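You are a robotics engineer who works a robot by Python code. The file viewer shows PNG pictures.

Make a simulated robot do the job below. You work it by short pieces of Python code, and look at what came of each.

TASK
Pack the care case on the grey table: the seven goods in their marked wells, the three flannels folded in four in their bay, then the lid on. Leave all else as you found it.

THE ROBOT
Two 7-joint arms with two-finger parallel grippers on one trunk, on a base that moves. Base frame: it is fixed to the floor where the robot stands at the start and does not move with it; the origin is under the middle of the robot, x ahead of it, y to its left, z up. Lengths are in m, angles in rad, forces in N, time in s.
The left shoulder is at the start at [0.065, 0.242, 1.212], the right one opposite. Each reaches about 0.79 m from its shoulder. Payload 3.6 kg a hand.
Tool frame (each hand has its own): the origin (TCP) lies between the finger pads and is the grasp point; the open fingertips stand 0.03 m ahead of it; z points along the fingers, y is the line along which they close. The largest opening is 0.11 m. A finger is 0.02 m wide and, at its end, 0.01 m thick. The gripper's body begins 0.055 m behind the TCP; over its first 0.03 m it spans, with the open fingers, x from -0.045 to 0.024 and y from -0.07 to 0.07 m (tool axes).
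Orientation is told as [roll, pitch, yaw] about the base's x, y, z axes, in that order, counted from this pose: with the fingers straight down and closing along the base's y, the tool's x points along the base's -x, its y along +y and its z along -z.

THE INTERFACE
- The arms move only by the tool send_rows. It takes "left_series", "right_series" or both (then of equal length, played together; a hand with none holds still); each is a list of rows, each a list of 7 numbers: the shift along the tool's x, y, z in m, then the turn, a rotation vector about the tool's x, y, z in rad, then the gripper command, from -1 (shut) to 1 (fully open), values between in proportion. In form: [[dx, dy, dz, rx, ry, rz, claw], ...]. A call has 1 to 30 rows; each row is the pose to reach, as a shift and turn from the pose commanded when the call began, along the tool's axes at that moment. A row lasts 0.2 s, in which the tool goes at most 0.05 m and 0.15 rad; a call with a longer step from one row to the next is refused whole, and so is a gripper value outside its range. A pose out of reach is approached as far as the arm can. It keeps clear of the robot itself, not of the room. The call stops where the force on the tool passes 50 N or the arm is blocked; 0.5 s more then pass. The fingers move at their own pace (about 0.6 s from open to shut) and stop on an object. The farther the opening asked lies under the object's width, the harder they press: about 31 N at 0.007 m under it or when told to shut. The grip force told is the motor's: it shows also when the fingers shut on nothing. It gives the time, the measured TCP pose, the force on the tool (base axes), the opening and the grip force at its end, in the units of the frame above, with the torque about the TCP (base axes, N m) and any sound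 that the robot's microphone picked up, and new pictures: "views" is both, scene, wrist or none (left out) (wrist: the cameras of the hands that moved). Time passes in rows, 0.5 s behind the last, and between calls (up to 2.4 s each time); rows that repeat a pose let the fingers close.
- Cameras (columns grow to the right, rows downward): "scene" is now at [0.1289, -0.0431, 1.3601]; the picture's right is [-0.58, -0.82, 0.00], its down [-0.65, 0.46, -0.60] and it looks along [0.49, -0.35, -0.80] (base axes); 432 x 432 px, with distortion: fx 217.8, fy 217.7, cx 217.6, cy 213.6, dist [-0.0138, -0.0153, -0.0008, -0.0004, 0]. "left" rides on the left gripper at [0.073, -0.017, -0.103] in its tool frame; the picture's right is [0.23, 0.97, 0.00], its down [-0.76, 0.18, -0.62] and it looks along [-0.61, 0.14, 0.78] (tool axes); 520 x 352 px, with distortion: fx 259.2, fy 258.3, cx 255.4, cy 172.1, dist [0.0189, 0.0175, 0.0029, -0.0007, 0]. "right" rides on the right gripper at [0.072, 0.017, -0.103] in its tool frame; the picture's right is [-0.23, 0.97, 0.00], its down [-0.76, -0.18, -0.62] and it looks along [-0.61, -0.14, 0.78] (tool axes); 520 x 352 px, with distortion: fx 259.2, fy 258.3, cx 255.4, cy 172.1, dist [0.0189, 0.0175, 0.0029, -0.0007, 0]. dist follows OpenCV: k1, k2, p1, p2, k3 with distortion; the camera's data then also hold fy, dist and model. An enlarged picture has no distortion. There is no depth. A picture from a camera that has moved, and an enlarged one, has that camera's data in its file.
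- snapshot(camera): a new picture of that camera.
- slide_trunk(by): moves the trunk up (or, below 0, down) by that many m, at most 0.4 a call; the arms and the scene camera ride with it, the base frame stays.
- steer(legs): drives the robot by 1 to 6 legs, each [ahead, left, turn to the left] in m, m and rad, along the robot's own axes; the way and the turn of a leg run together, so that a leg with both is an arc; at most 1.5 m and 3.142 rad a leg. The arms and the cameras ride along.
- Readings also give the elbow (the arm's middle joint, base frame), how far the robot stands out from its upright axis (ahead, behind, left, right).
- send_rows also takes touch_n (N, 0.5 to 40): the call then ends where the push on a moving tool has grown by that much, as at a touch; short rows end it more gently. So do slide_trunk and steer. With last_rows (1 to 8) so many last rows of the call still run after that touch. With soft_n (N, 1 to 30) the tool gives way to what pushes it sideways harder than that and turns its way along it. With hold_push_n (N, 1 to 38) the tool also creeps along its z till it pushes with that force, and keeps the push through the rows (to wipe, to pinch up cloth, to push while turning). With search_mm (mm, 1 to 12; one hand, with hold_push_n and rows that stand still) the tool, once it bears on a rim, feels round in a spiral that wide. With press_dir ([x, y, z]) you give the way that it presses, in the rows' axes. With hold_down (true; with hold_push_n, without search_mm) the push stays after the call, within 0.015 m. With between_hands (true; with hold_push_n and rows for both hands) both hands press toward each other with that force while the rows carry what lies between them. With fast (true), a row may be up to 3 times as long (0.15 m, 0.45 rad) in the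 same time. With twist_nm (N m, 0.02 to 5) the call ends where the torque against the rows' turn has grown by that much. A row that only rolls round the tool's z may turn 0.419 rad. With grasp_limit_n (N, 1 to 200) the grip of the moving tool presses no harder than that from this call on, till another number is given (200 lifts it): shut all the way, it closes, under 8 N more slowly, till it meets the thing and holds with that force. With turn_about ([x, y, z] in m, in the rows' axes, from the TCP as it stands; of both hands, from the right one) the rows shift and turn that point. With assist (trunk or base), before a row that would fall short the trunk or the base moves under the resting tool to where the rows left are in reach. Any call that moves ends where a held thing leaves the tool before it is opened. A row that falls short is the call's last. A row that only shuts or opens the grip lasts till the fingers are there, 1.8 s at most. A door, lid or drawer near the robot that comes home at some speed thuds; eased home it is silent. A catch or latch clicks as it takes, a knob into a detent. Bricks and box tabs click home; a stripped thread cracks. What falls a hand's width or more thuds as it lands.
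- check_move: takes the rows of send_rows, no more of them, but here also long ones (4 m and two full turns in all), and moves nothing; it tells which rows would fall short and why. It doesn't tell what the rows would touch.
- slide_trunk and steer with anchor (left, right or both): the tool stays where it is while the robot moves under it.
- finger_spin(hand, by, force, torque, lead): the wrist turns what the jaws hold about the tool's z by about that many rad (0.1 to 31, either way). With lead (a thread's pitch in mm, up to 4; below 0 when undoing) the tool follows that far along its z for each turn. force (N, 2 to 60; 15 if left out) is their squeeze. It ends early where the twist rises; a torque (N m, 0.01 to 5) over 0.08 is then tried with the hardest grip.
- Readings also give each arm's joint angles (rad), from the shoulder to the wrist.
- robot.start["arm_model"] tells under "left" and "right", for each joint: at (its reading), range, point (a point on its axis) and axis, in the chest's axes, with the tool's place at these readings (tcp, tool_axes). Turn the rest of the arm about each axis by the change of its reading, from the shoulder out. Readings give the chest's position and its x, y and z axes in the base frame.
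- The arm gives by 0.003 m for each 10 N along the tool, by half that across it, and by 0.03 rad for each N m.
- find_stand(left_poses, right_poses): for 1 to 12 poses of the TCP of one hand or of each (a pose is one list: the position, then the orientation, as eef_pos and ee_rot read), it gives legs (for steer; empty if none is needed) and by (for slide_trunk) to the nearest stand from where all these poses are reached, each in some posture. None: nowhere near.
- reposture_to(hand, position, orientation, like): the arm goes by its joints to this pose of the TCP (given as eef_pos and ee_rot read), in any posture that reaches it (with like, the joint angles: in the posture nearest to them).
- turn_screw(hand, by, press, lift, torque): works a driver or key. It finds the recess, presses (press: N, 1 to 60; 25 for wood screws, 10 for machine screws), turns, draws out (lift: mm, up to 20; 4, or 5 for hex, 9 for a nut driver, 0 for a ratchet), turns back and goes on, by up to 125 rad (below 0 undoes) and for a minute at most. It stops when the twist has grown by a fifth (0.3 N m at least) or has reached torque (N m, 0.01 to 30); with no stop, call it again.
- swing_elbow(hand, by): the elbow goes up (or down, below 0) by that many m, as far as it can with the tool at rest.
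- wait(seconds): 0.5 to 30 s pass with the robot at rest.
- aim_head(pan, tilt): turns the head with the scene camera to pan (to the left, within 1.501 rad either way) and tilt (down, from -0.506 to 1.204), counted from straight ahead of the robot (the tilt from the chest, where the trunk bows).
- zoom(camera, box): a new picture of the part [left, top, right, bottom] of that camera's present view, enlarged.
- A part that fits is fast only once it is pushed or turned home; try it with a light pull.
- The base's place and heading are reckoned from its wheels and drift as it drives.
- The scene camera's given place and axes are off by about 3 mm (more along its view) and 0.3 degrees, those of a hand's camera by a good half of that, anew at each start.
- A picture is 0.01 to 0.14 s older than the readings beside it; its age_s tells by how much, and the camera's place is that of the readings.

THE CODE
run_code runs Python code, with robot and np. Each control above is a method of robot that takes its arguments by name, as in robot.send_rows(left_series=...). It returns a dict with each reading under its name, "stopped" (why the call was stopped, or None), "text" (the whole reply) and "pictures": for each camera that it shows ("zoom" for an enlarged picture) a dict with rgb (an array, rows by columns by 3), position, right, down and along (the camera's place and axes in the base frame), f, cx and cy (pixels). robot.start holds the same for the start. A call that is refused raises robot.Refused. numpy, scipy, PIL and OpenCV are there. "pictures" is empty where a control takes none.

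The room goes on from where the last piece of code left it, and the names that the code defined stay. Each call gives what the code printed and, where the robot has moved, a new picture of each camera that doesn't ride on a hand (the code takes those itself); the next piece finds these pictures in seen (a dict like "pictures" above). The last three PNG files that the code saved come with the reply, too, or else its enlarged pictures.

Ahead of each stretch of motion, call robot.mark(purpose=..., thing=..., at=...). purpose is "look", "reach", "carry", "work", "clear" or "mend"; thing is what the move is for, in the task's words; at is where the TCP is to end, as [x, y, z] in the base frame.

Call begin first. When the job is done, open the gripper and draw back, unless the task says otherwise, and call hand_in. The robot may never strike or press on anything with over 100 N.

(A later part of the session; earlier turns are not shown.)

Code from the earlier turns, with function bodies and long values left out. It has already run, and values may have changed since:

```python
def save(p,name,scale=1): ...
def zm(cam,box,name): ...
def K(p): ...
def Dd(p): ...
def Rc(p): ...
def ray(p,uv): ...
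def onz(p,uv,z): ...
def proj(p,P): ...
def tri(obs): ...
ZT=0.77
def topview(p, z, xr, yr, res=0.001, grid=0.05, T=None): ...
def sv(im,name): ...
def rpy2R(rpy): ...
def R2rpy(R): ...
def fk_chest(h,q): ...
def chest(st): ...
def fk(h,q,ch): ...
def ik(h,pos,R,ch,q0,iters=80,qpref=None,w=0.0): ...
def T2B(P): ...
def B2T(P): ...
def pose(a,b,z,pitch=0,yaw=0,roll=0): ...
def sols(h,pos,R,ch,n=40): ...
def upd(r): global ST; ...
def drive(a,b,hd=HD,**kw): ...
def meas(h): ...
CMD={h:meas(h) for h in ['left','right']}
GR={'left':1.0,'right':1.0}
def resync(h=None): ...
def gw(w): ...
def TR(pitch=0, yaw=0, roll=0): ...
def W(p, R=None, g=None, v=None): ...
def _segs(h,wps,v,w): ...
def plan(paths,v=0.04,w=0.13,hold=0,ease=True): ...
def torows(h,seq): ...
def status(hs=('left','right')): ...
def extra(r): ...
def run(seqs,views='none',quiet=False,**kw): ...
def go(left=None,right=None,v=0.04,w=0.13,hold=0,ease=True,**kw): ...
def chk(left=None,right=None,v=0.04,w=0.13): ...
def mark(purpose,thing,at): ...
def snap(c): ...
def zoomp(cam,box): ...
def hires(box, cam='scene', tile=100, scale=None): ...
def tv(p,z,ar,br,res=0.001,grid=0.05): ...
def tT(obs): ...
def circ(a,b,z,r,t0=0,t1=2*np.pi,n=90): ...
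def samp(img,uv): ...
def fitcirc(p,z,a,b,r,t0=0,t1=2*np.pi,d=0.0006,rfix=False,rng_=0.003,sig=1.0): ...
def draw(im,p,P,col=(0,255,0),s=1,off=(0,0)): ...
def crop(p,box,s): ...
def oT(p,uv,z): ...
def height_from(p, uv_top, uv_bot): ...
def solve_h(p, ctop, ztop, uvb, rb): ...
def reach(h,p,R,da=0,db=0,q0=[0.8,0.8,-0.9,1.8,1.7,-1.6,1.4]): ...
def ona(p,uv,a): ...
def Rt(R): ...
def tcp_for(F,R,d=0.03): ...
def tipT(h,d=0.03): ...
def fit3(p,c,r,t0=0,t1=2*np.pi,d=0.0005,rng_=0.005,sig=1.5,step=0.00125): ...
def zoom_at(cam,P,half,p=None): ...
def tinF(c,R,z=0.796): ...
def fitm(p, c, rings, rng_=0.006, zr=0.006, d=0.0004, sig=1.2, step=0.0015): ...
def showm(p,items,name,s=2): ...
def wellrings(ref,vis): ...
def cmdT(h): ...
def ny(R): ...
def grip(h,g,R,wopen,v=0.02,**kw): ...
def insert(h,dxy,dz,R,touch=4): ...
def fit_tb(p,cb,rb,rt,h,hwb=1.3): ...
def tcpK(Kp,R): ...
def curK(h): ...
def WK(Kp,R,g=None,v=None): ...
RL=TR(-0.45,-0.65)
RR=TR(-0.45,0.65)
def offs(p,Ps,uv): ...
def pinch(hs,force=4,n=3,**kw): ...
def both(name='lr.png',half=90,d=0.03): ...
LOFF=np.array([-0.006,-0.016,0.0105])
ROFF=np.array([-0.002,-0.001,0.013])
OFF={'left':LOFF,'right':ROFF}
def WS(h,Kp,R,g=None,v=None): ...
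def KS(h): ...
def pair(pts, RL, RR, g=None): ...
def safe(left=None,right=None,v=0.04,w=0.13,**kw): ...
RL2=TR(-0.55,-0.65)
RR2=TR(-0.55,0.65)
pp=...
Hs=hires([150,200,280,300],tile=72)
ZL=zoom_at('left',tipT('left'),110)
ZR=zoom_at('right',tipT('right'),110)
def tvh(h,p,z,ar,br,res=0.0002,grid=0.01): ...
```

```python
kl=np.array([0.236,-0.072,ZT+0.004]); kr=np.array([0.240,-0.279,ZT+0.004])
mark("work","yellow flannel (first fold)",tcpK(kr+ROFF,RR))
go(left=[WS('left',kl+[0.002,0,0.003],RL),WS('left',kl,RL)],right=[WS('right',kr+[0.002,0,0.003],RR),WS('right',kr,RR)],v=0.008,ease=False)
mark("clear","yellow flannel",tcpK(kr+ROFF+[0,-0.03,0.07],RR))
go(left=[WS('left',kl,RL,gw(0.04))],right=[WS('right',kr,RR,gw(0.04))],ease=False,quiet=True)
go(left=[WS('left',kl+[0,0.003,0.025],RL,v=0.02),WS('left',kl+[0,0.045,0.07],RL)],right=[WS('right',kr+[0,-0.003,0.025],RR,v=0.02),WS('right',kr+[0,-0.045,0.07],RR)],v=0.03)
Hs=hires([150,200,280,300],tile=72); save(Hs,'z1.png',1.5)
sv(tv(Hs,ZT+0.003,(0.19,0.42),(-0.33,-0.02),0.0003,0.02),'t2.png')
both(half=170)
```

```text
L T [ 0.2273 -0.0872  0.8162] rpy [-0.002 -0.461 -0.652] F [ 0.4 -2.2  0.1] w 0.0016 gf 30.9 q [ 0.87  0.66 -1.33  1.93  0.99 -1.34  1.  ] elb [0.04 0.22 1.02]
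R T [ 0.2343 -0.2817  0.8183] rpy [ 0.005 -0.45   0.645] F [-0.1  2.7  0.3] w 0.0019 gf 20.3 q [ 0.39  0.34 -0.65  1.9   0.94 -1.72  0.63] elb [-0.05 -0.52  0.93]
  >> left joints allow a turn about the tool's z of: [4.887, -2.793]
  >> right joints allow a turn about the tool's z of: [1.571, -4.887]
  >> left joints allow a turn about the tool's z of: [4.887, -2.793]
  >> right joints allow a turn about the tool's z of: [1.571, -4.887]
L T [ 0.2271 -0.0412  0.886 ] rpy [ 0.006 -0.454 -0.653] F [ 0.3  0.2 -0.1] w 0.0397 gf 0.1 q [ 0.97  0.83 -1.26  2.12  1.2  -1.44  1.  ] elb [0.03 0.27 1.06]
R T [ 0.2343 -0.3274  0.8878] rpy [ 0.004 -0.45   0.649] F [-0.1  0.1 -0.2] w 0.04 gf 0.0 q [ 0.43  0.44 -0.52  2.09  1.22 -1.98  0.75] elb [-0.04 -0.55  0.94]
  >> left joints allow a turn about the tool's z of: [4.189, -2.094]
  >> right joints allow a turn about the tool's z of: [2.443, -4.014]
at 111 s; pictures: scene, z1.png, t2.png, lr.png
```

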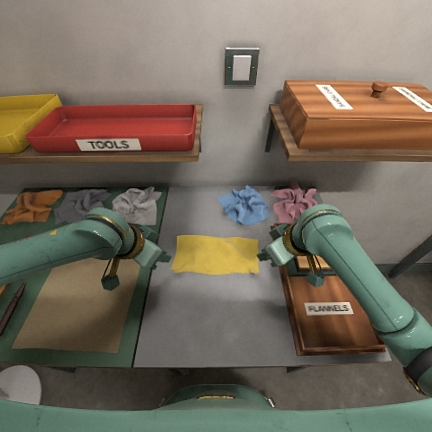

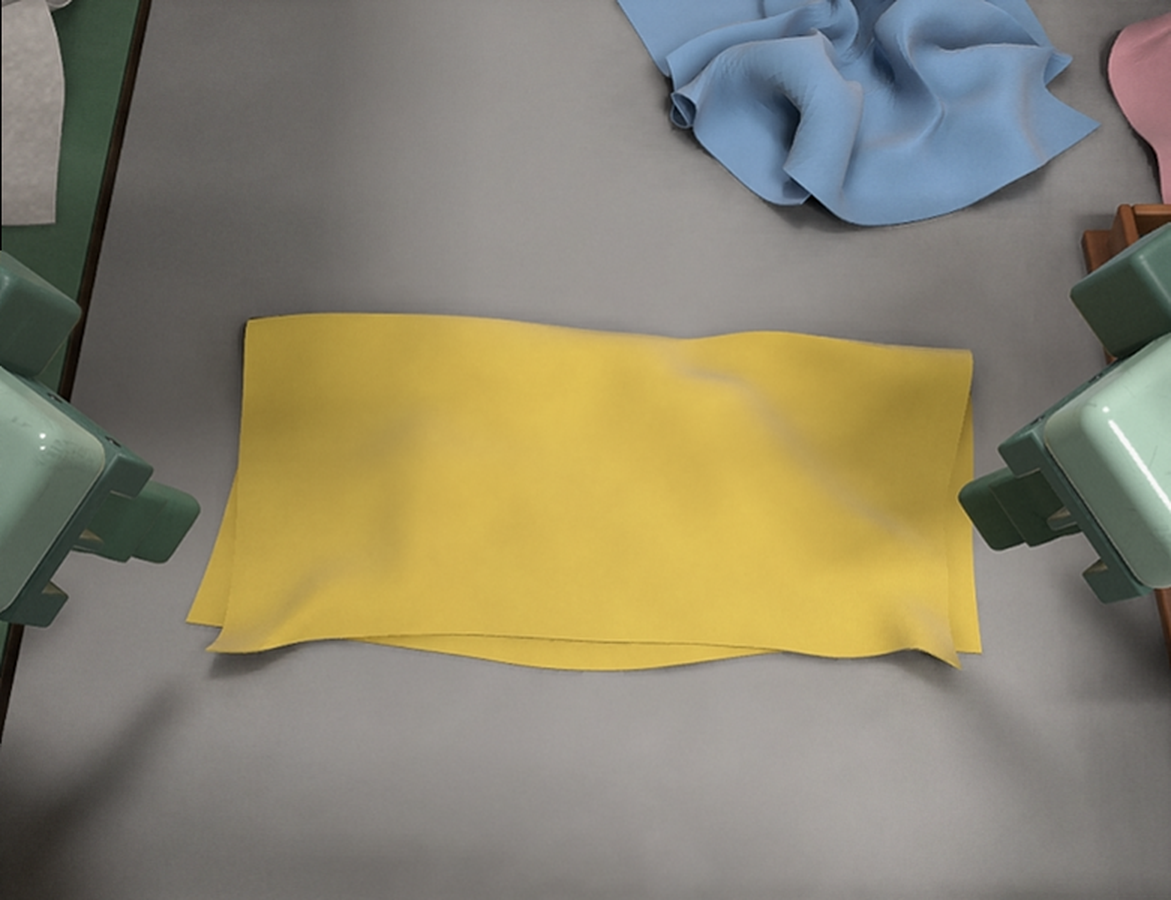

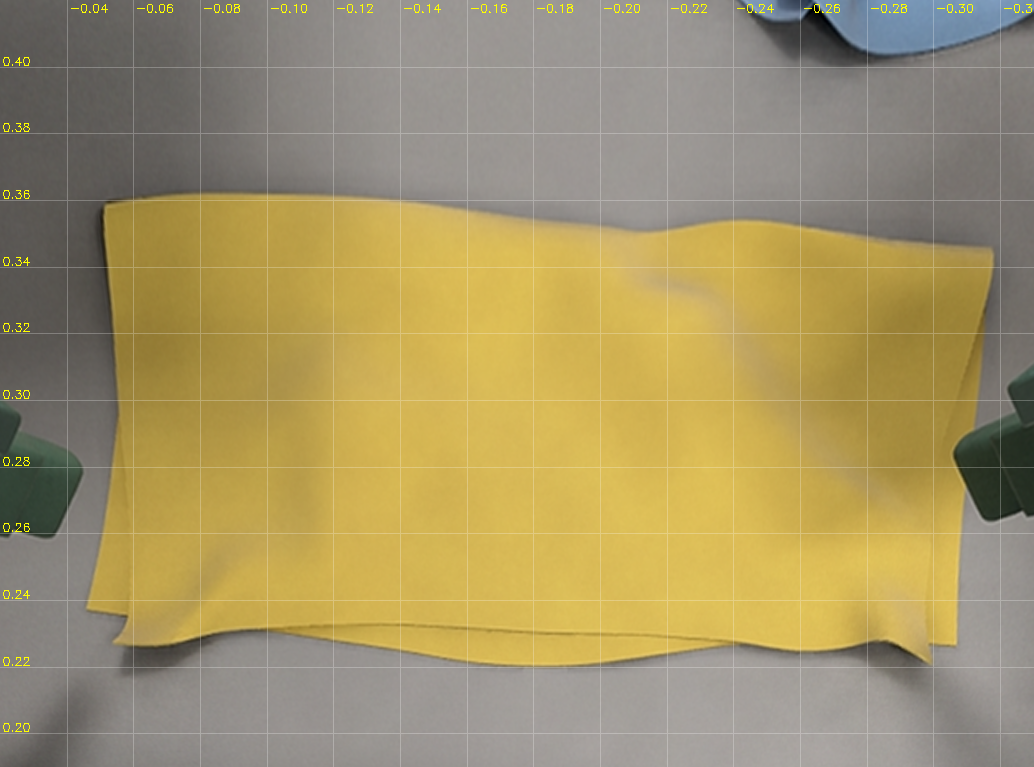

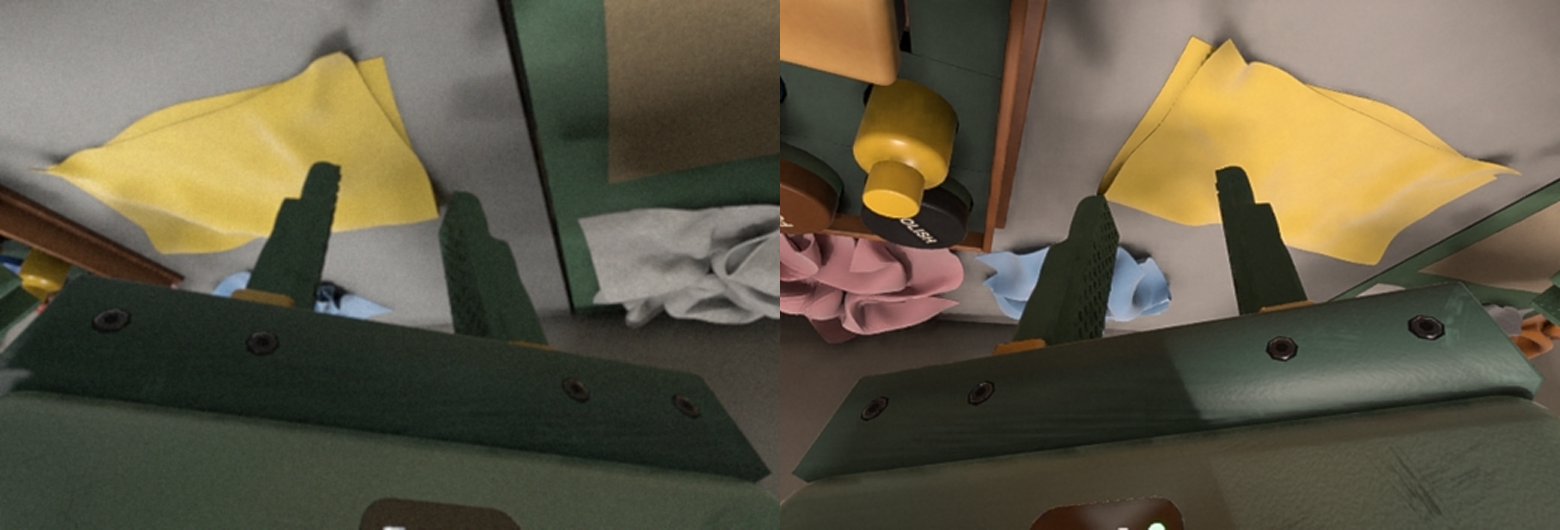

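```python
RS=TR(-0.2,-0.05)
ks=np.array([0.283,-0.181,ZT+0.007])+0.002*ny(RS)
mark("reach","yellow flannel's middle (second fold)",tcpK(ks+ROFF,RS))
safe(left=[WS('left',[0.24,0.03,ZT+0.08],RL),WS('left',[0.24,0.07,ZT+0.08],RL)],
     right=[WS('right',ks+[0,-0.005,0.03],RS,gw(0.046)),WS('right',ks,RS,gw(0.046),0.015)],v=0.035,w=0.12)
mark("work","yellow flannel's middle (pinch)",tcpK(ks+ROFF,RS))
r=pinch(['right'],force=5)
Z=zoom_at('right',tipT('right'),150); save(Z,'z2.png',2)
Hs=hires([150,200,280,300],tile=72); save(Hs,'z1.png',1.5)
```

```text
CHECK 10 rows: every row is in reach
L T [0.2307 0.0565 0.8917] rpy [ 0.002 -0.456 -0.65 ] F [0.  0.  0.2] w 0.0397 gf 0.2 q [ 0.93  1.12 -1.19  2.11  1.31 -1.21  0.69] elb [-0.02  0.32  1.11]
R T [ 0.2844 -0.1798  0.8208] rpy [ 0.    -0.196 -0.048] F [-2.7 -0.1 -1.1] w 0.0458 gf 0.0 q [ 0.68 -0.13 -0.72  1.33  0.85 -2.09  1.49] elb [ 0.03 -0.37  0.96]
  >> left joints allow a turn about the tool's z of: [3.665, -2.269]
  >> right joints allow a turn about the tool's z of: [0.698, -4.712]
R T [ 0.2841 -0.1793  0.8155] rpy [-0.002 -0.203 -0.044] F [-2.   1.2  4.2] w 0.0038 gf 3.2 q [ 0.68 -0.12 -0.73  1.32  0.83 -2.06  1.48] elb [ 0.03 -0.37  0.96]
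  >> right joints allow a turn about the tool's z of: [0.698, -4.712]
right K [ 0.2803 -0.1792  0.7841]
at 120 s; pictures: scene, z2.png, z1.png
```

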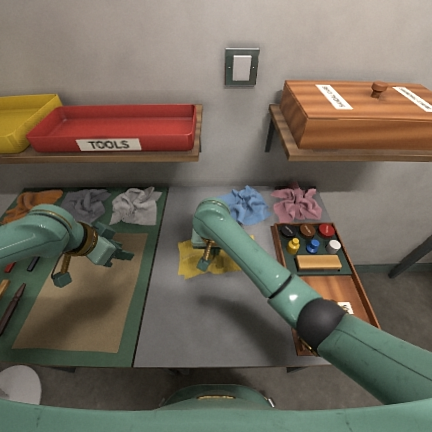

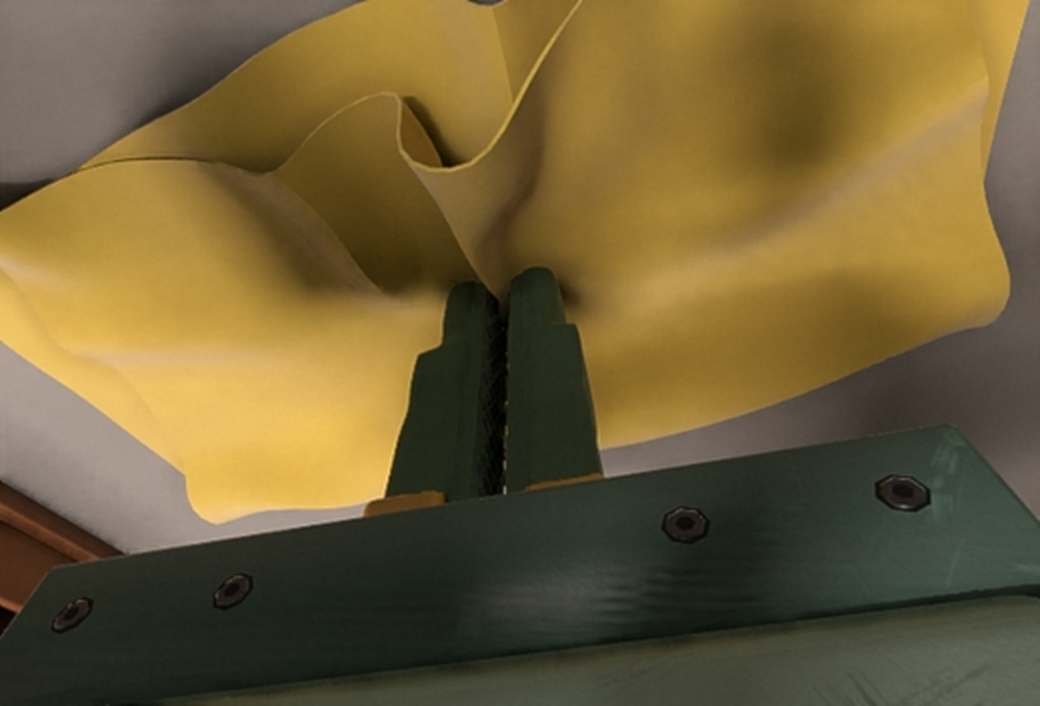

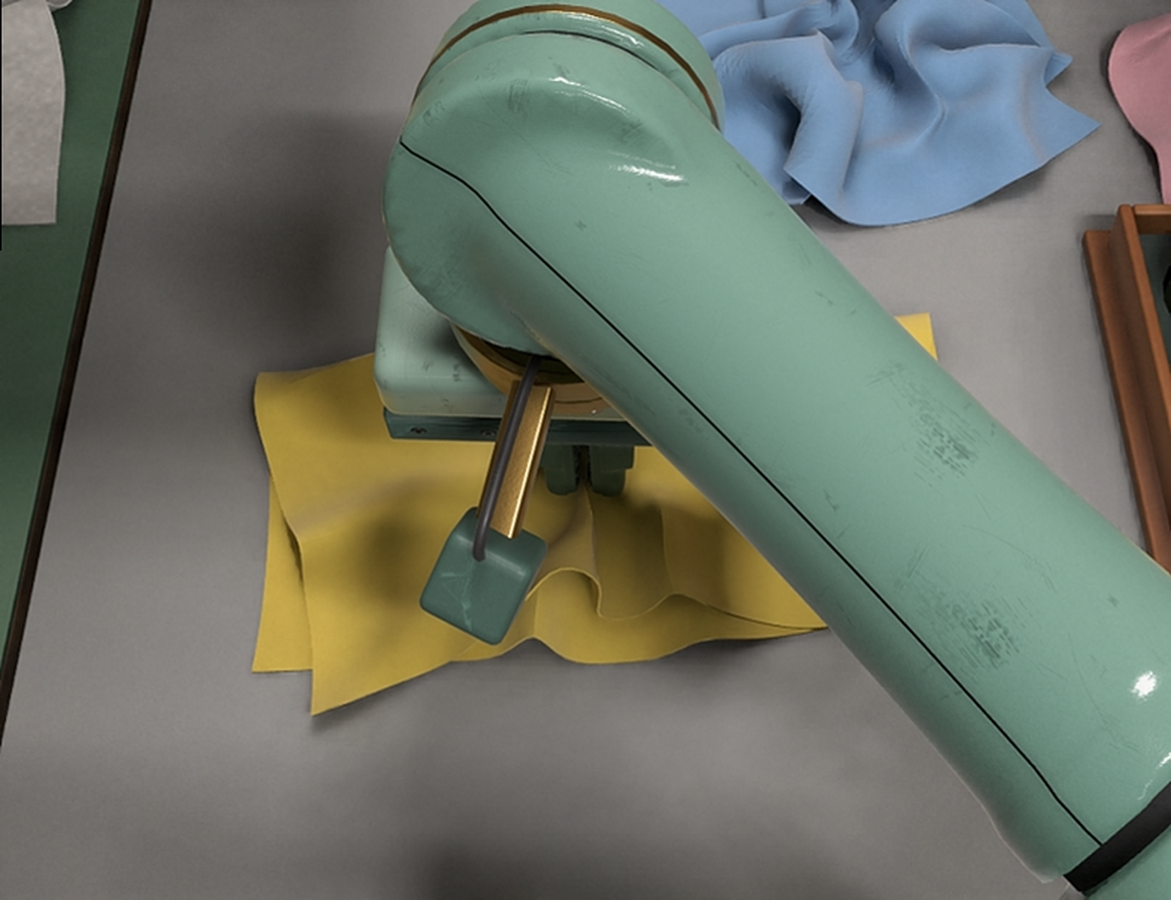

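```python
k0=KS('right')
mark("work","yellow flannel (second fold)",tcpK(k0+ROFF+[-0.06,-0.02,0.13],RS))
safe(right=[WS('right',k0+[-0.005,0,0.04],RS),WS('right',k0+[-0.06,-0.02,0.13],RS)],v=0.02)
Z=zoom_at('right',tipT('right'),170); save(Z,'z2.png',2)
save(snap('left'),'l.png',2)
Hs=hires([150,200,300,330],tile=72); save(Hs,'z1.png',1.2)
```

```text
CHECK 9 rows: every row is in reach
R T [ 0.2245 -0.2003  0.9424] rpy [-0.002 -0.196 -0.051] F [-3.3  0.2 -0.9] w 0.0019 gf 31.1 q [ 1.21  0.25 -1.3   1.83  1.75 -2.25  2.28] elb [ 0.13 -0.48  1.07]
  >> right joints allow a turn about the tool's z of: [0.698, -5.411]
at 124 s; pictures: scene, z2.png, l.png, z1.png
```

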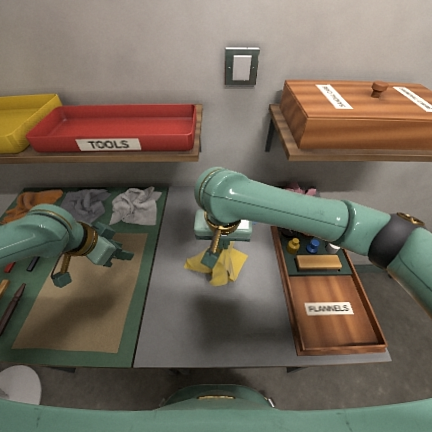

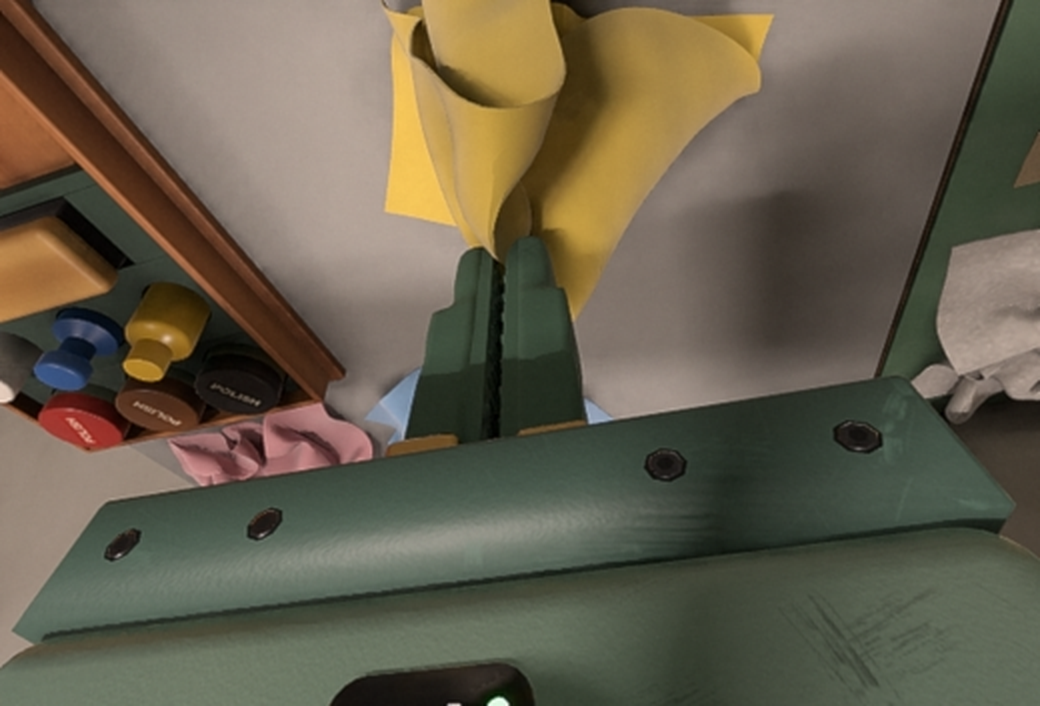

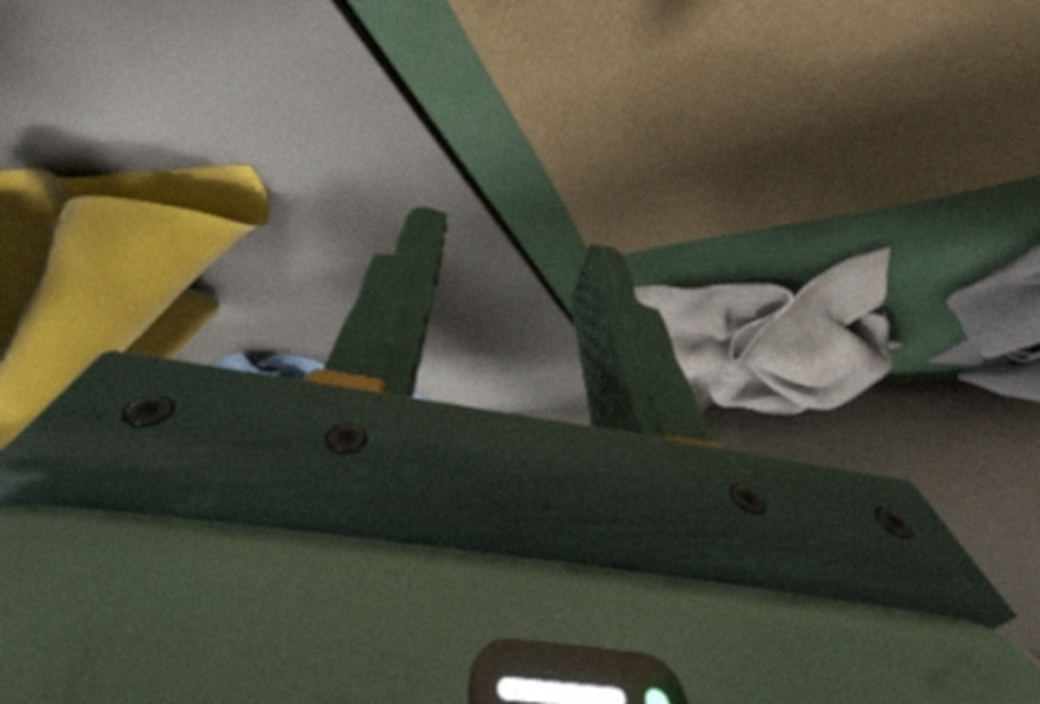

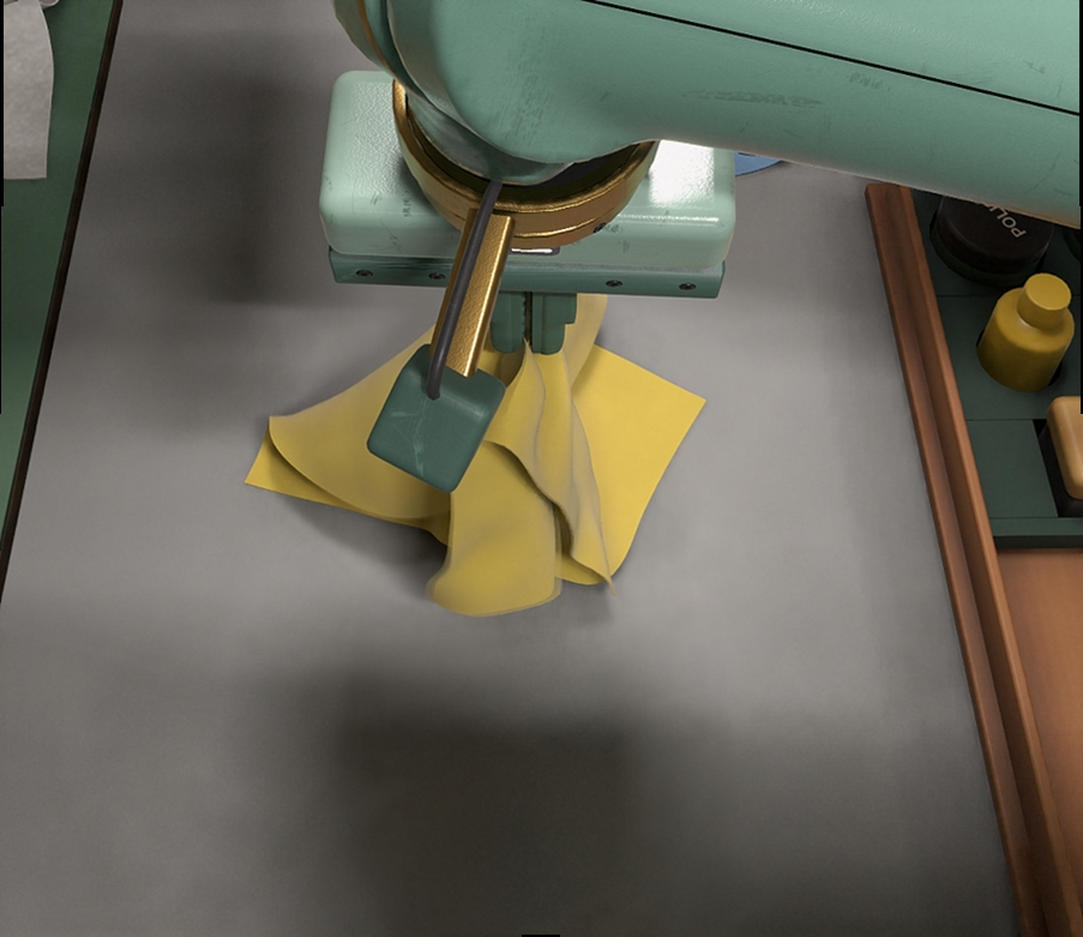

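```python
RX=TR(-0.45,0.3)
mark("mend","yellow flannel (lay it down again)",tcpK([0.385,-0.165,0.81],RX))
safe(right=[WS('right',[0.31,-0.18,ZT+0.095],TR(-0.35,0.1)),WS('right',[0.385,-0.165,ZT+0.03],RX)],v=0.025)
go(right=[W(cmdT('right'),RX,gw(0.04))],ease=False,quiet=True)
safe(right=[WS('right',[0.38,-0.18,ZT+0.065],RX,v=0.02),WS('right',[0.30,-0.31,ZT+0.085],RR)],v=0.035)
Hs=hires([150,190,290,320],tile=72); save(Hs,'z1.png',1.3)
sv(tv(Hs,ZT+0.002,(0.15,0.50),(-0.36,0.0),0.0004,0.02),'t2.png')
both(half=170)
```

```text
CHECK 9 rows: every row is in reach
R T [ 0.3799 -0.1689  0.8408] rpy [ 0.002 -0.449  0.296] F [-1.8 -0.  -0.8] w 0.0019 gf 30.9 q [ 1.11  0.06 -1.26  1.11  1.03 -1.4   1.14] elb [ 0.12 -0.42  1.04]
  >> right joints allow a turn about the tool's z of: [2.269, -4.189]
  >> right joints allow a turn about the tool's z of: [2.269, -4.189]
CHECK 8 rows: every row is in reach
R T [ 0.2943 -0.3141  0.8966] rpy [ 0.002 -0.447  0.644] F [-0.1  0.4  0.1] w 0.04 gf 0.1 q [ 1.01  0.67 -1.16  1.86  1.31 -1.49  0.86] elb [ 0.06 -0.6   1.05]
  >> right joints allow a turn about the tool's z of: [2.269, -3.84]
at 129 s; pictures: scene, z1.png, t2.png, lr.png
```

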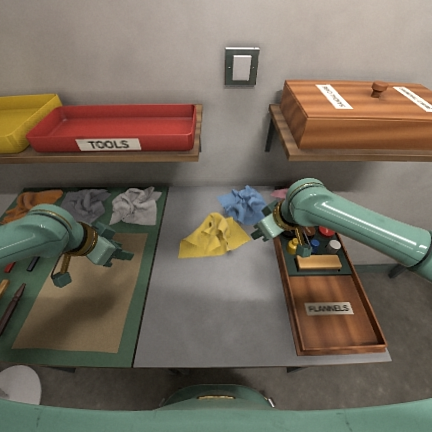

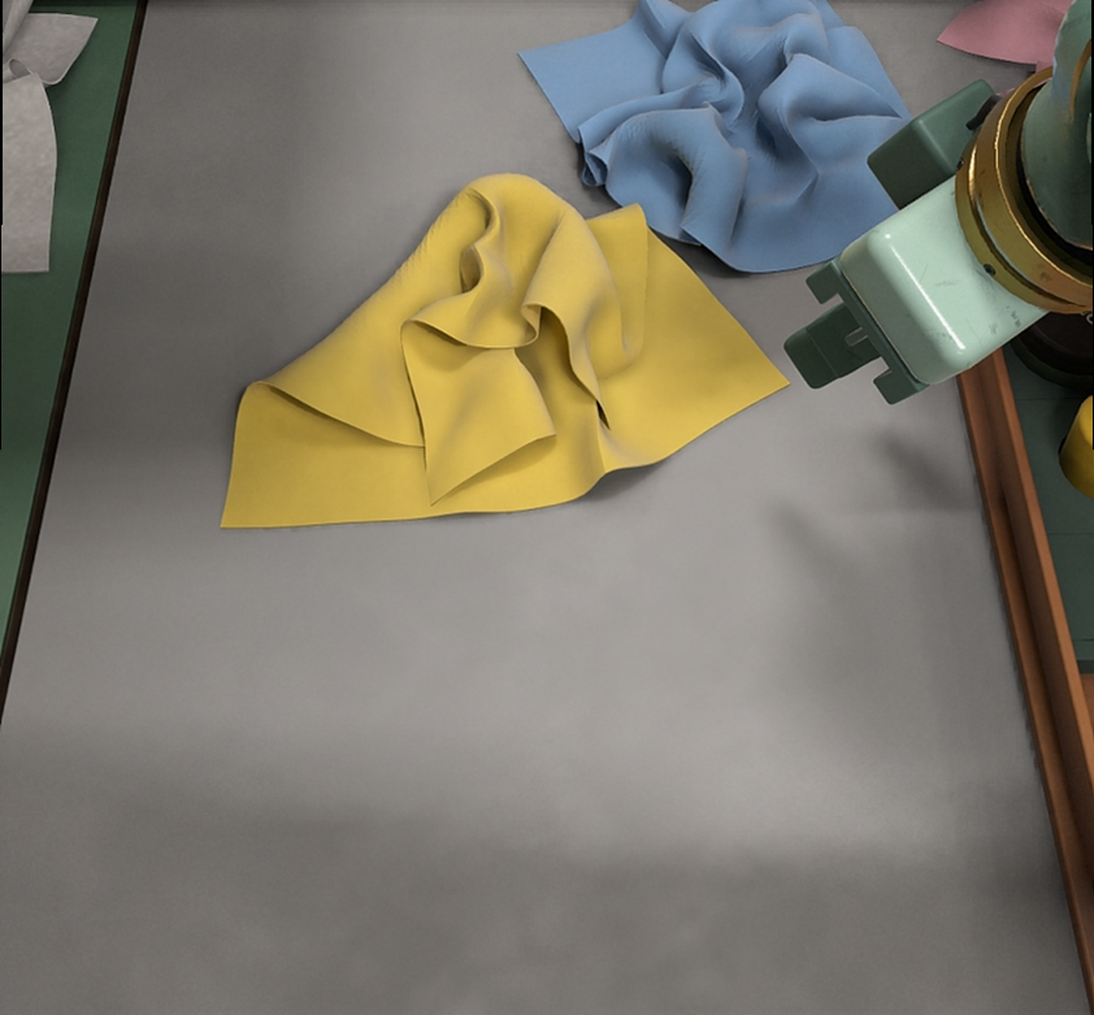

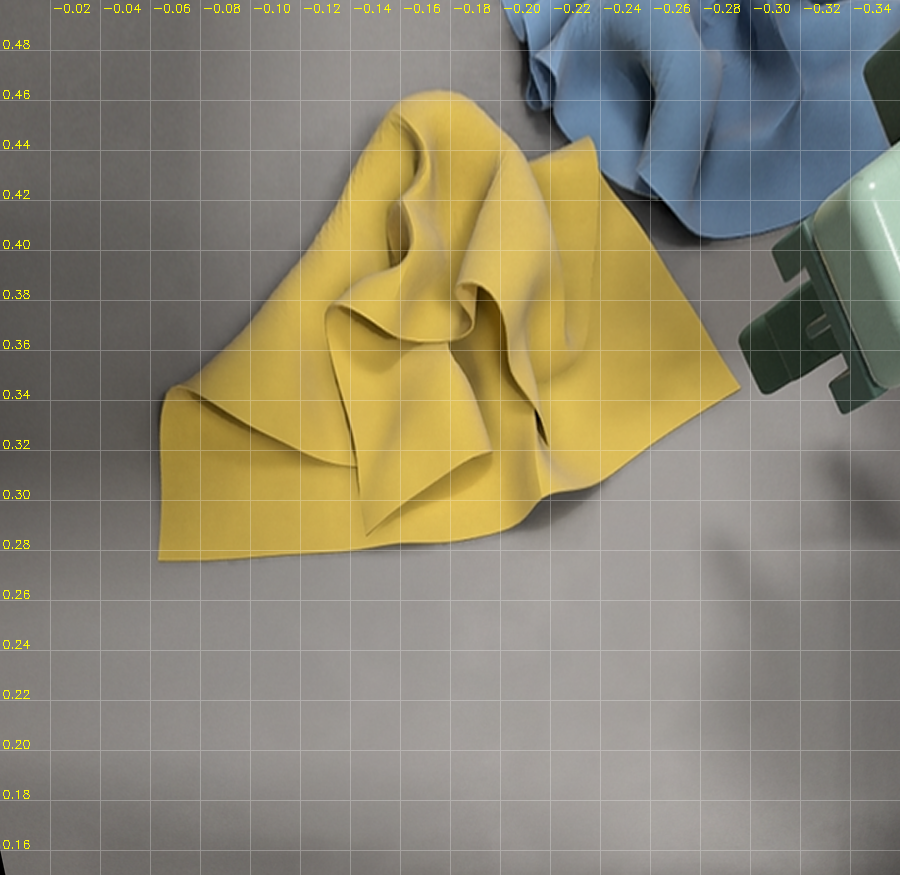

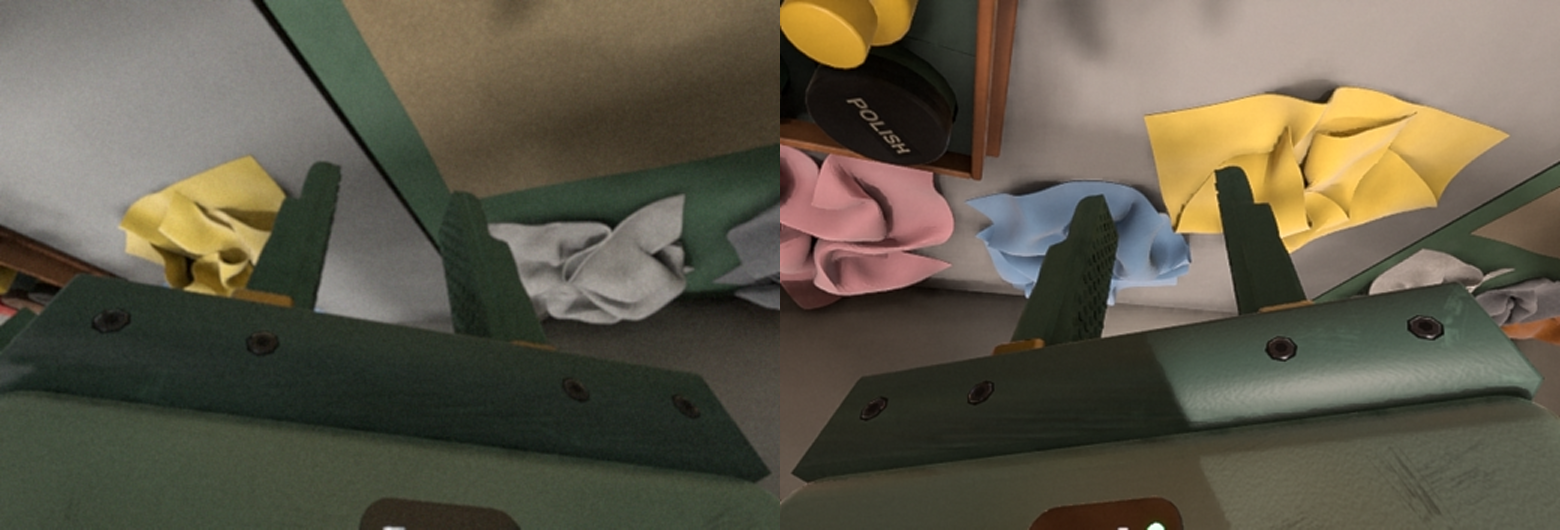

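```python
def rk(h,Kp,R,da=0,db=0,q0=None):
    return reach(h,tcpK(np.array(Kp)+OFF[h],R).round(3),R,da,db,**({'q0':q0} if q0 is not None else {}))
for da,db in [(0,0),(-0.0,-0.05)]:
    print('--',da,db)
    rk('left',[0.175,-0.067,ZT+0.25],TR(-0.4,-0.65),da,db); rk('right',[0.175,-0.273,ZT+0.25],TR(-0.4,0.65),da,db)
    rk('left',[0.20,-0.28,ZT],TR(-0.45,0),da,db); rk('right',[0.315,-0.28,ZT],TR(-0.1,np.pi),da,db,q0=[0.8,0.8,-0.9,1.8,1.7,-1.6,-1.6])
    for a,hh in [(0.045,0.26),(0.18,0.125),(0.08,0.01)]:
        rk('left',[a,-0.415,ZT+hh],TR(-0.45,-np.pi/2),da,db,q0=[1.3,0,-1.4,1.5,1.7,-1.6,0.5]); rk('right',[a,-0.533,ZT+hh],TR(-0.3,np.pi/2),da,db,q0=[0.8,0.8,-0.9,1.8,1.7,-1.6,0])
def chkseq(Lp,Rp):
    rows={}
    for h,wp in (('left',Lp),('right',Rp)):
        if wp: rows[h+'_series']=torows(h,[(w['p'],w['R'],0.0) for w in wp])
    r=robot.check_move(**rows); print('CHECK:',r['text']); return r
Lp=[WS('left',[0.2,-0.1,ZT+0.05],TR(-0.45,-0.3)),WS('left',[0.20,-0.28,ZT+0.005],TR(-0.45,0)),WS('left',[0.12,-0.32,ZT+0.14],TR(-0.45,-0.7)),WS('left',[0.045,-0.415,ZT+0.26],TR(-0.45,-np.pi/2)),WS('left',[0.18,-0.415,ZT+0.125],TR(-0.45,-np.pi/2)),WS('left',[0.08,-0.415,ZT+0.02],TR(-0.45,-np.pi/2))]
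Rp=[WS('right',[0.3,-0.3,ZT+0.03],TR(-0.2,2.0)),WS('right',[0.315,-0.28,ZT+0.005],TR(-0.1,np.pi)),WS('right',[0.21,-0.396,ZT+0.14],TR(-0.2,np.pi-0.7)),WS('right',[0.045,-0.533,ZT+0.26],TR(-0.3,np.pi/2)),WS('right',[0.18,-0.533,ZT+0.125],TR(-0.3,np.pi/2)),WS('right',[0.08,-0.533,ZT+0.02],TR(-0.3,np.pi/2))]
r=chkseq(Lp,Rp)
```

```text
-- 0 0
left [ 0.167 -0.082  1.062] err 0.0001 [ 1.38  0.7  -1.13  2.4   1.94 -2.06  1.63] elb [0.1  0.24 1.14] wr [ 0.11 -0.04  1.24]
right [ 0.171 -0.275  1.065] err 0.0001 [ 1.41  0.65 -1.16  2.37  1.94 -2.07  1.65] elb [ 0.11 -0.59  1.15] wr [ 0.11 -0.32  1.24]
left [ 0.19  -0.296  0.812] err 0.0001 [ 0.81 -0.13 -1.4   1.44  0.85 -1.96  2.05] elb [ 0.05 -0.01  0.98] wr [ 0.11 -0.3   0.98]
right [ 0.306 -0.281  0.814] err 0.0001 [ 1.06  0.23 -1.16  1.16  1.62 -1.93 -1.7 ] elb [ 0.11 -0.47  1.04] wr [ 0.32 -0.28  1.  ]
left [ 0.039 -0.427  1.072] err 0.0000 [ 1.56 -0.35 -1.39  1.69  1.79 -1.68  0.95] elb [ 0.14 -0.08  1.18] wr [ 0.04 -0.34  1.24]
right [ 0.043 -0.533  1.075] err 0.0000 [ 1.18  1.92 -0.96  2.47  2.51 -1.61 -0.52] elb [-0.21 -0.73  1.27] wr [ 0.04 -0.59  1.26]
left [ 0.174 -0.427  0.937] err 0.0000 [ 1.26 -0.29 -1.43  1.24  1.55 -1.46  0.32] elb [ 0.12 -0.06  1.09] wr [ 0.17 -0.34  1.11]
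right [ 0.178 -0.533  0.94 ] err 0.0001 [ 0.72  1.33 -0.77  2.01  2.06 -1.61 -0.53] elb [-0.08 -0.73  1.15] wr [ 0.18 -0.59  1.12]
left [ 0.074 -0.427  0.822] err 0.0000 [ 1.   -0.27 -1.65  1.35  1.21 -1.29  0.46] elb [ 0.08 -0.06  1.02] wr [ 0.07 -0.34  0.99]
right [ 0.078 -0.533  0.825] err 0.0000 [ 0.49  1.48 -1.08  2.13  1.62 -0.99 -0.72] elb [-0.11 -0.74  1.17] wr [ 0.08 -0.59  1.01]
-- -0.0 -0.05
left [ 0.167 -0.082  1.062] err 0.0001 [ 1.28  0.88 -1.    2.45  1.97 -2.03  1.46] elb [0.06 0.23 1.14] wr [ 0.11 -0.04  1.24]
right [ 0.171 -0.275  1.065] err 0.0001 [ 1.47  0.47 -1.24  2.28  1.91 -2.07  1.75] elb [ 0.14 -0.6   1.16] wr [ 0.11 -0.32  1.24]
left [ 0.19  -0.296  0.812] err 0.0001 [ 0.76  0.03 -1.35  1.63  0.86 -2.01  2.03] elb [ 0.05 -0.01  0.96] wr [ 0.11 -0.3   0.98]
right [ 0.306 -0.281  0.814] err 0.0000 [ 1.09  0.09 -1.18  1.03  1.58 -1.92 -1.68] elb [ 0.12 -0.48  1.04] wr [ 0.33 -0.28  1.  ]
left [ 0.039 -0.427  1.072] err 0.0000 [ 1.58 -0.2  -1.4   1.9   1.81 -1.67  1.02] elb [ 0.15 -0.09  1.18] wr [ 0.04 -0.34  1.24]
right [ 0.043 -0.533  1.075] err 0.0380 [ 1.1   1.77 -0.81  2.49  2.46 -1.61 -0.27] elb [-0.17 -0.79  1.25] wr [ 0.06 -0.61  1.26]
left [ 0.174 -0.427  0.937] err 0.0000 [ 1.25 -0.12 -1.42  1.47  1.56 -1.5   0.38] elb [ 0.13 -0.06  1.08] wr [ 0.17 -0.34  1.11]
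right [ 0.178 -0.533  0.94 ] err 0.0000 [ 0.77  1.22 -0.8   2.08  2.   -1.68 -0.34] elb [-0.05 -0.76  1.12] wr [ 0.18 -0.59  1.12]
left [ 0.074 -0.427  0.822] err 0.0000 [ 0.98 -0.1  -1.63  1.56  1.19 -1.35  0.51] elb [ 0.09 -0.06  1.01] wr [ 0.07 -0.34  0.99]
right [ 0.078 -0.533  0.825] err 0.0001 [ 0.46  1.36 -1.02  2.21  1.5  -1.12 -0.48] elb [-0.1  -0.78  1.13] wr [ 0.08 -0.59  1.01]
CHECK: every row is in reach
at 129 s; pictures: scene
```

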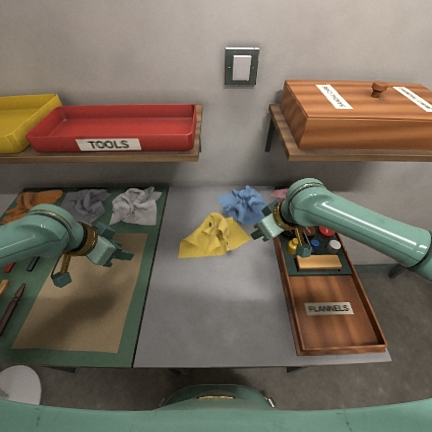

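```python
def pinch(hs,force=4,n=2,**kw):
    seqs={h:[(CMD[h][0],CMD[h][1],GR[h])]*n+[(CMD[h][0],CMD[h][1],-1.0)]*2 for h in hs}
    d=CMD[hs[0]][1].T@np.array([0,0,-1.0])
    r=run(seqs,hold_push_n=force,press_dir=[float(x) for x in d],**kw)
    for h in hs: print(h,'K',KS(h)-[0,0,ZT])
    return r
def cornerK(c,yaw,d=0.025): return np.array([c[0]+d*np.cos(yaw),c[1]+d*np.sin(yaw),ZT+0.004])
RLg=TR(-0.4,-0.78); RRg=TR(-0.35,1.33)
kl=cornerK((0.276,-0.063),-0.78); kr=cornerK((0.345,-0.296),1.33)+0.002*ny(RRg)
mark("mend","yellow flannel's near corners (take them anew)",tcpK(kr+ROFF,RRg))
safe(left=[WS('left',kl+[-0.005,0.01,0.03],RLg,gw(0.038)),WS('left',kl,RLg,v=0.015)],right=[WS('right',kr+[-0.003,-0.005,0.03],RRg,gw(0.038)),WS('right',kr,RRg,v=0.015)],v=0.035)
both('lr0.png')
r=pinch(['left','right'])
both()
```

```text
CHECK 9 rows: every row is in reach
L T [ 0.2862 -0.0956  0.8167] rpy [ 0.    -0.407 -0.782] F [0.  0.1 0. ] w 0.0397 gf 0.1 q [ 0.99  0.55 -1.32  1.66  1.2  -1.28  0.67] elb [0.07 0.2  1.03]
R T [ 0.3466 -0.2744  0.8162] rpy [ 0.01  -0.355  1.319] F [1.1 0.5 3.9] w 0.0368 gf 0.1 q [ 1.06  0.36 -1.18  1.18  1.59 -1.4  -0.24] elb [ 0.1  -0.51  1.04]
  >> left joints allow a turn about the tool's z of: [3.84, -2.967]
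  >> right joints allow a turn about the tool's z of: [3.142, -2.618]
L T [ 0.2862 -0.0956  0.8126] rpy [-0.    -0.41  -0.782] F [0.1 0.7 3.8] w 0.0 gf 23.4 q [ 0.98  0.55 -1.32  1.65  1.19 -1.27  0.66] elb [0.07 0.19 1.03]
R T [ 0.3461 -0.2739  0.8161] rpy [ 0.007 -0.351  1.321] F [1.4 0.8 4.6] w 0.0019 gf 31.0 q [ 1.06  0.35 -1.18  1.18  1.59 -1.4  -0.24] elb [ 0.1  -0.51  1.04]
  >> left joints allow a turn about the tool's z of: [3.84, -2.967]
  >> right joints allow a turn about the tool's z of: [3.142, -2.618]
left K [ 0.2941 -0.0816  0.0006]
right K [ 0.3481 -0.272   0.0015]
at 133 s; pictures: scene, lr0.png, lr.png
```

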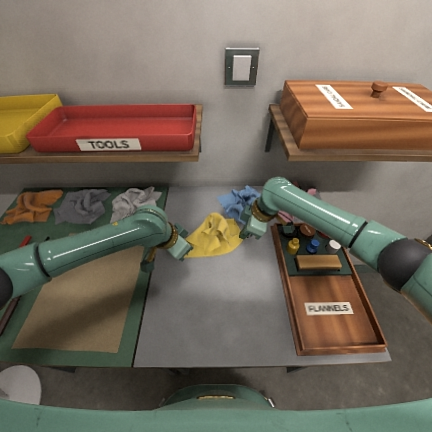

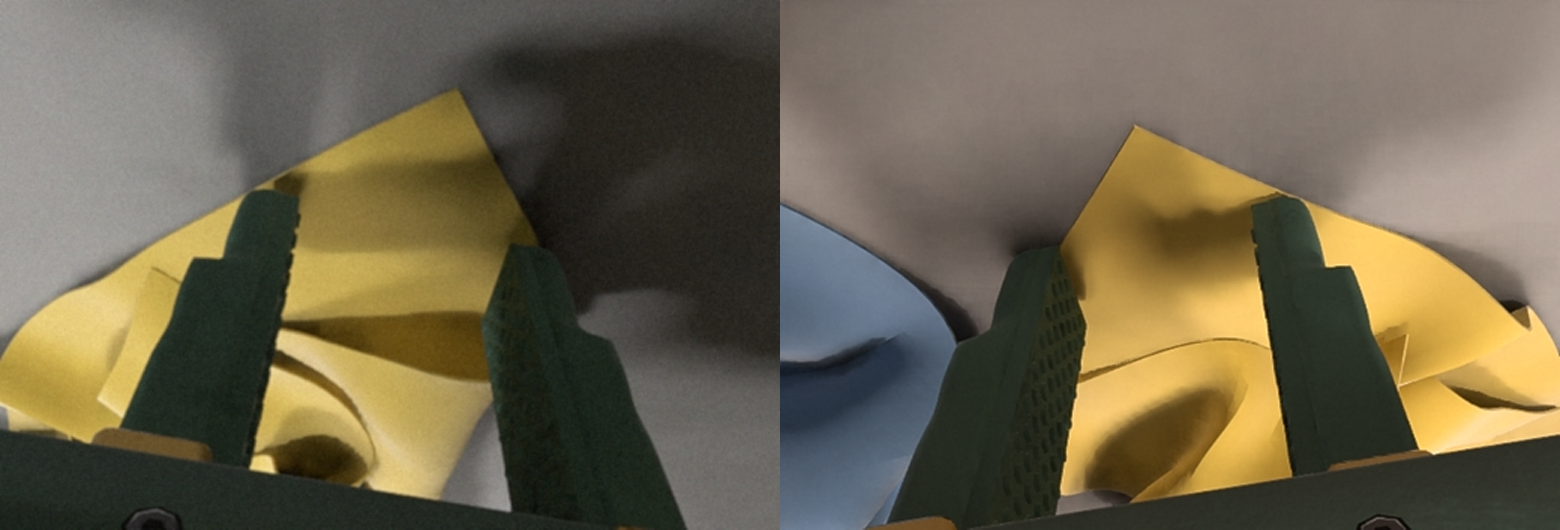

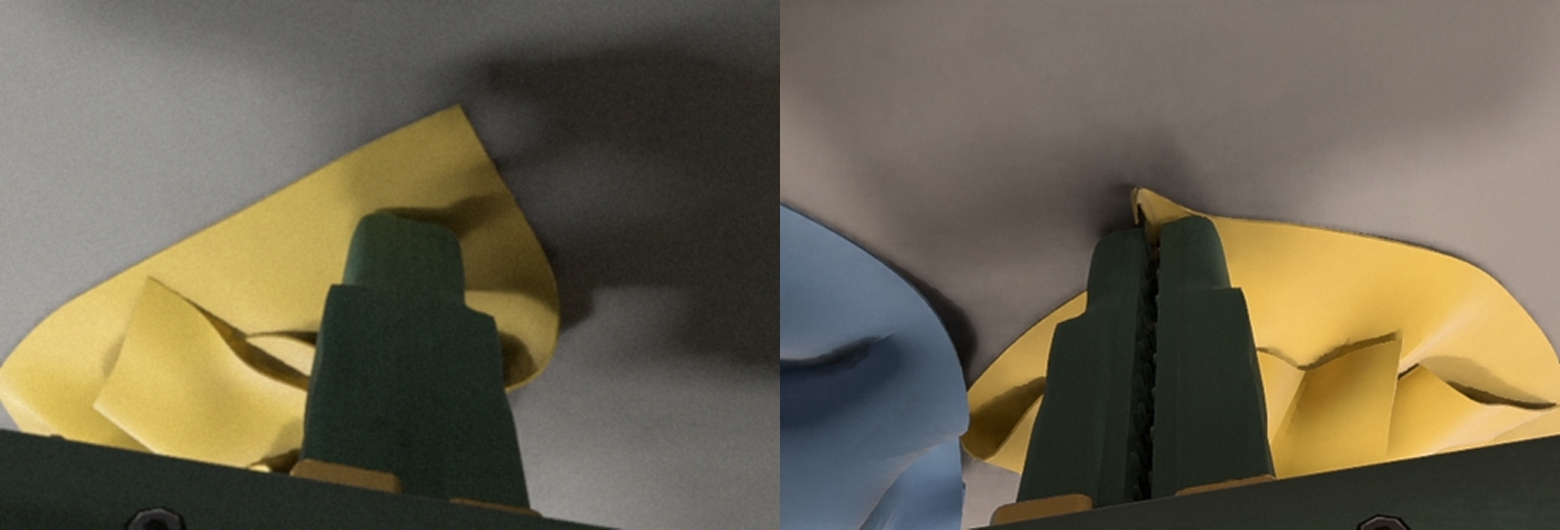

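```python
def press(hs,force=4,n=3):
    d=CMD[hs[0]][1].T@np.array([0,0,-1.0])
    seqs={h:[(CMD[h][0],CMD[h][1],GR[h])]*n for h in hs}
    return run(seqs,hold_push_n=force,press_dir=[float(x) for x in d])
mark("mend","yellow flannel's left corner (pinch again)",tcpK(kl+LOFF,RLg))
kl2=kl+[-0.001,0.001,0]
go(left=[WS('left',kl2,RLg,gw(0.02)),WS('left',kl2,RLg,gw(0.038)),WS('left',kl2-[0,0,0.003],RLg,gw(0.038))],v=0.003,ease=False,quiet=True)
r=pinch(['left'],force=5,n=4)
both()
```

```text
>> left joints allow a turn about the tool's z of: [3.84, -2.967]
L T [ 0.2851 -0.0943  0.8124] rpy [-0.005 -0.398 -0.779] F [-0.2 -0.5  5.6] w 0.0019 gf 31.1 q [ 0.99  0.55 -1.32  1.65  1.21 -1.28  0.67] elb [0.07 0.19 1.03]
  >> left joints allow a turn about the tool's z of: [3.84, -2.967]
left K [ 0.2927 -0.0801  0.0004]
at 137 s; pictures: scene, lr.png
```

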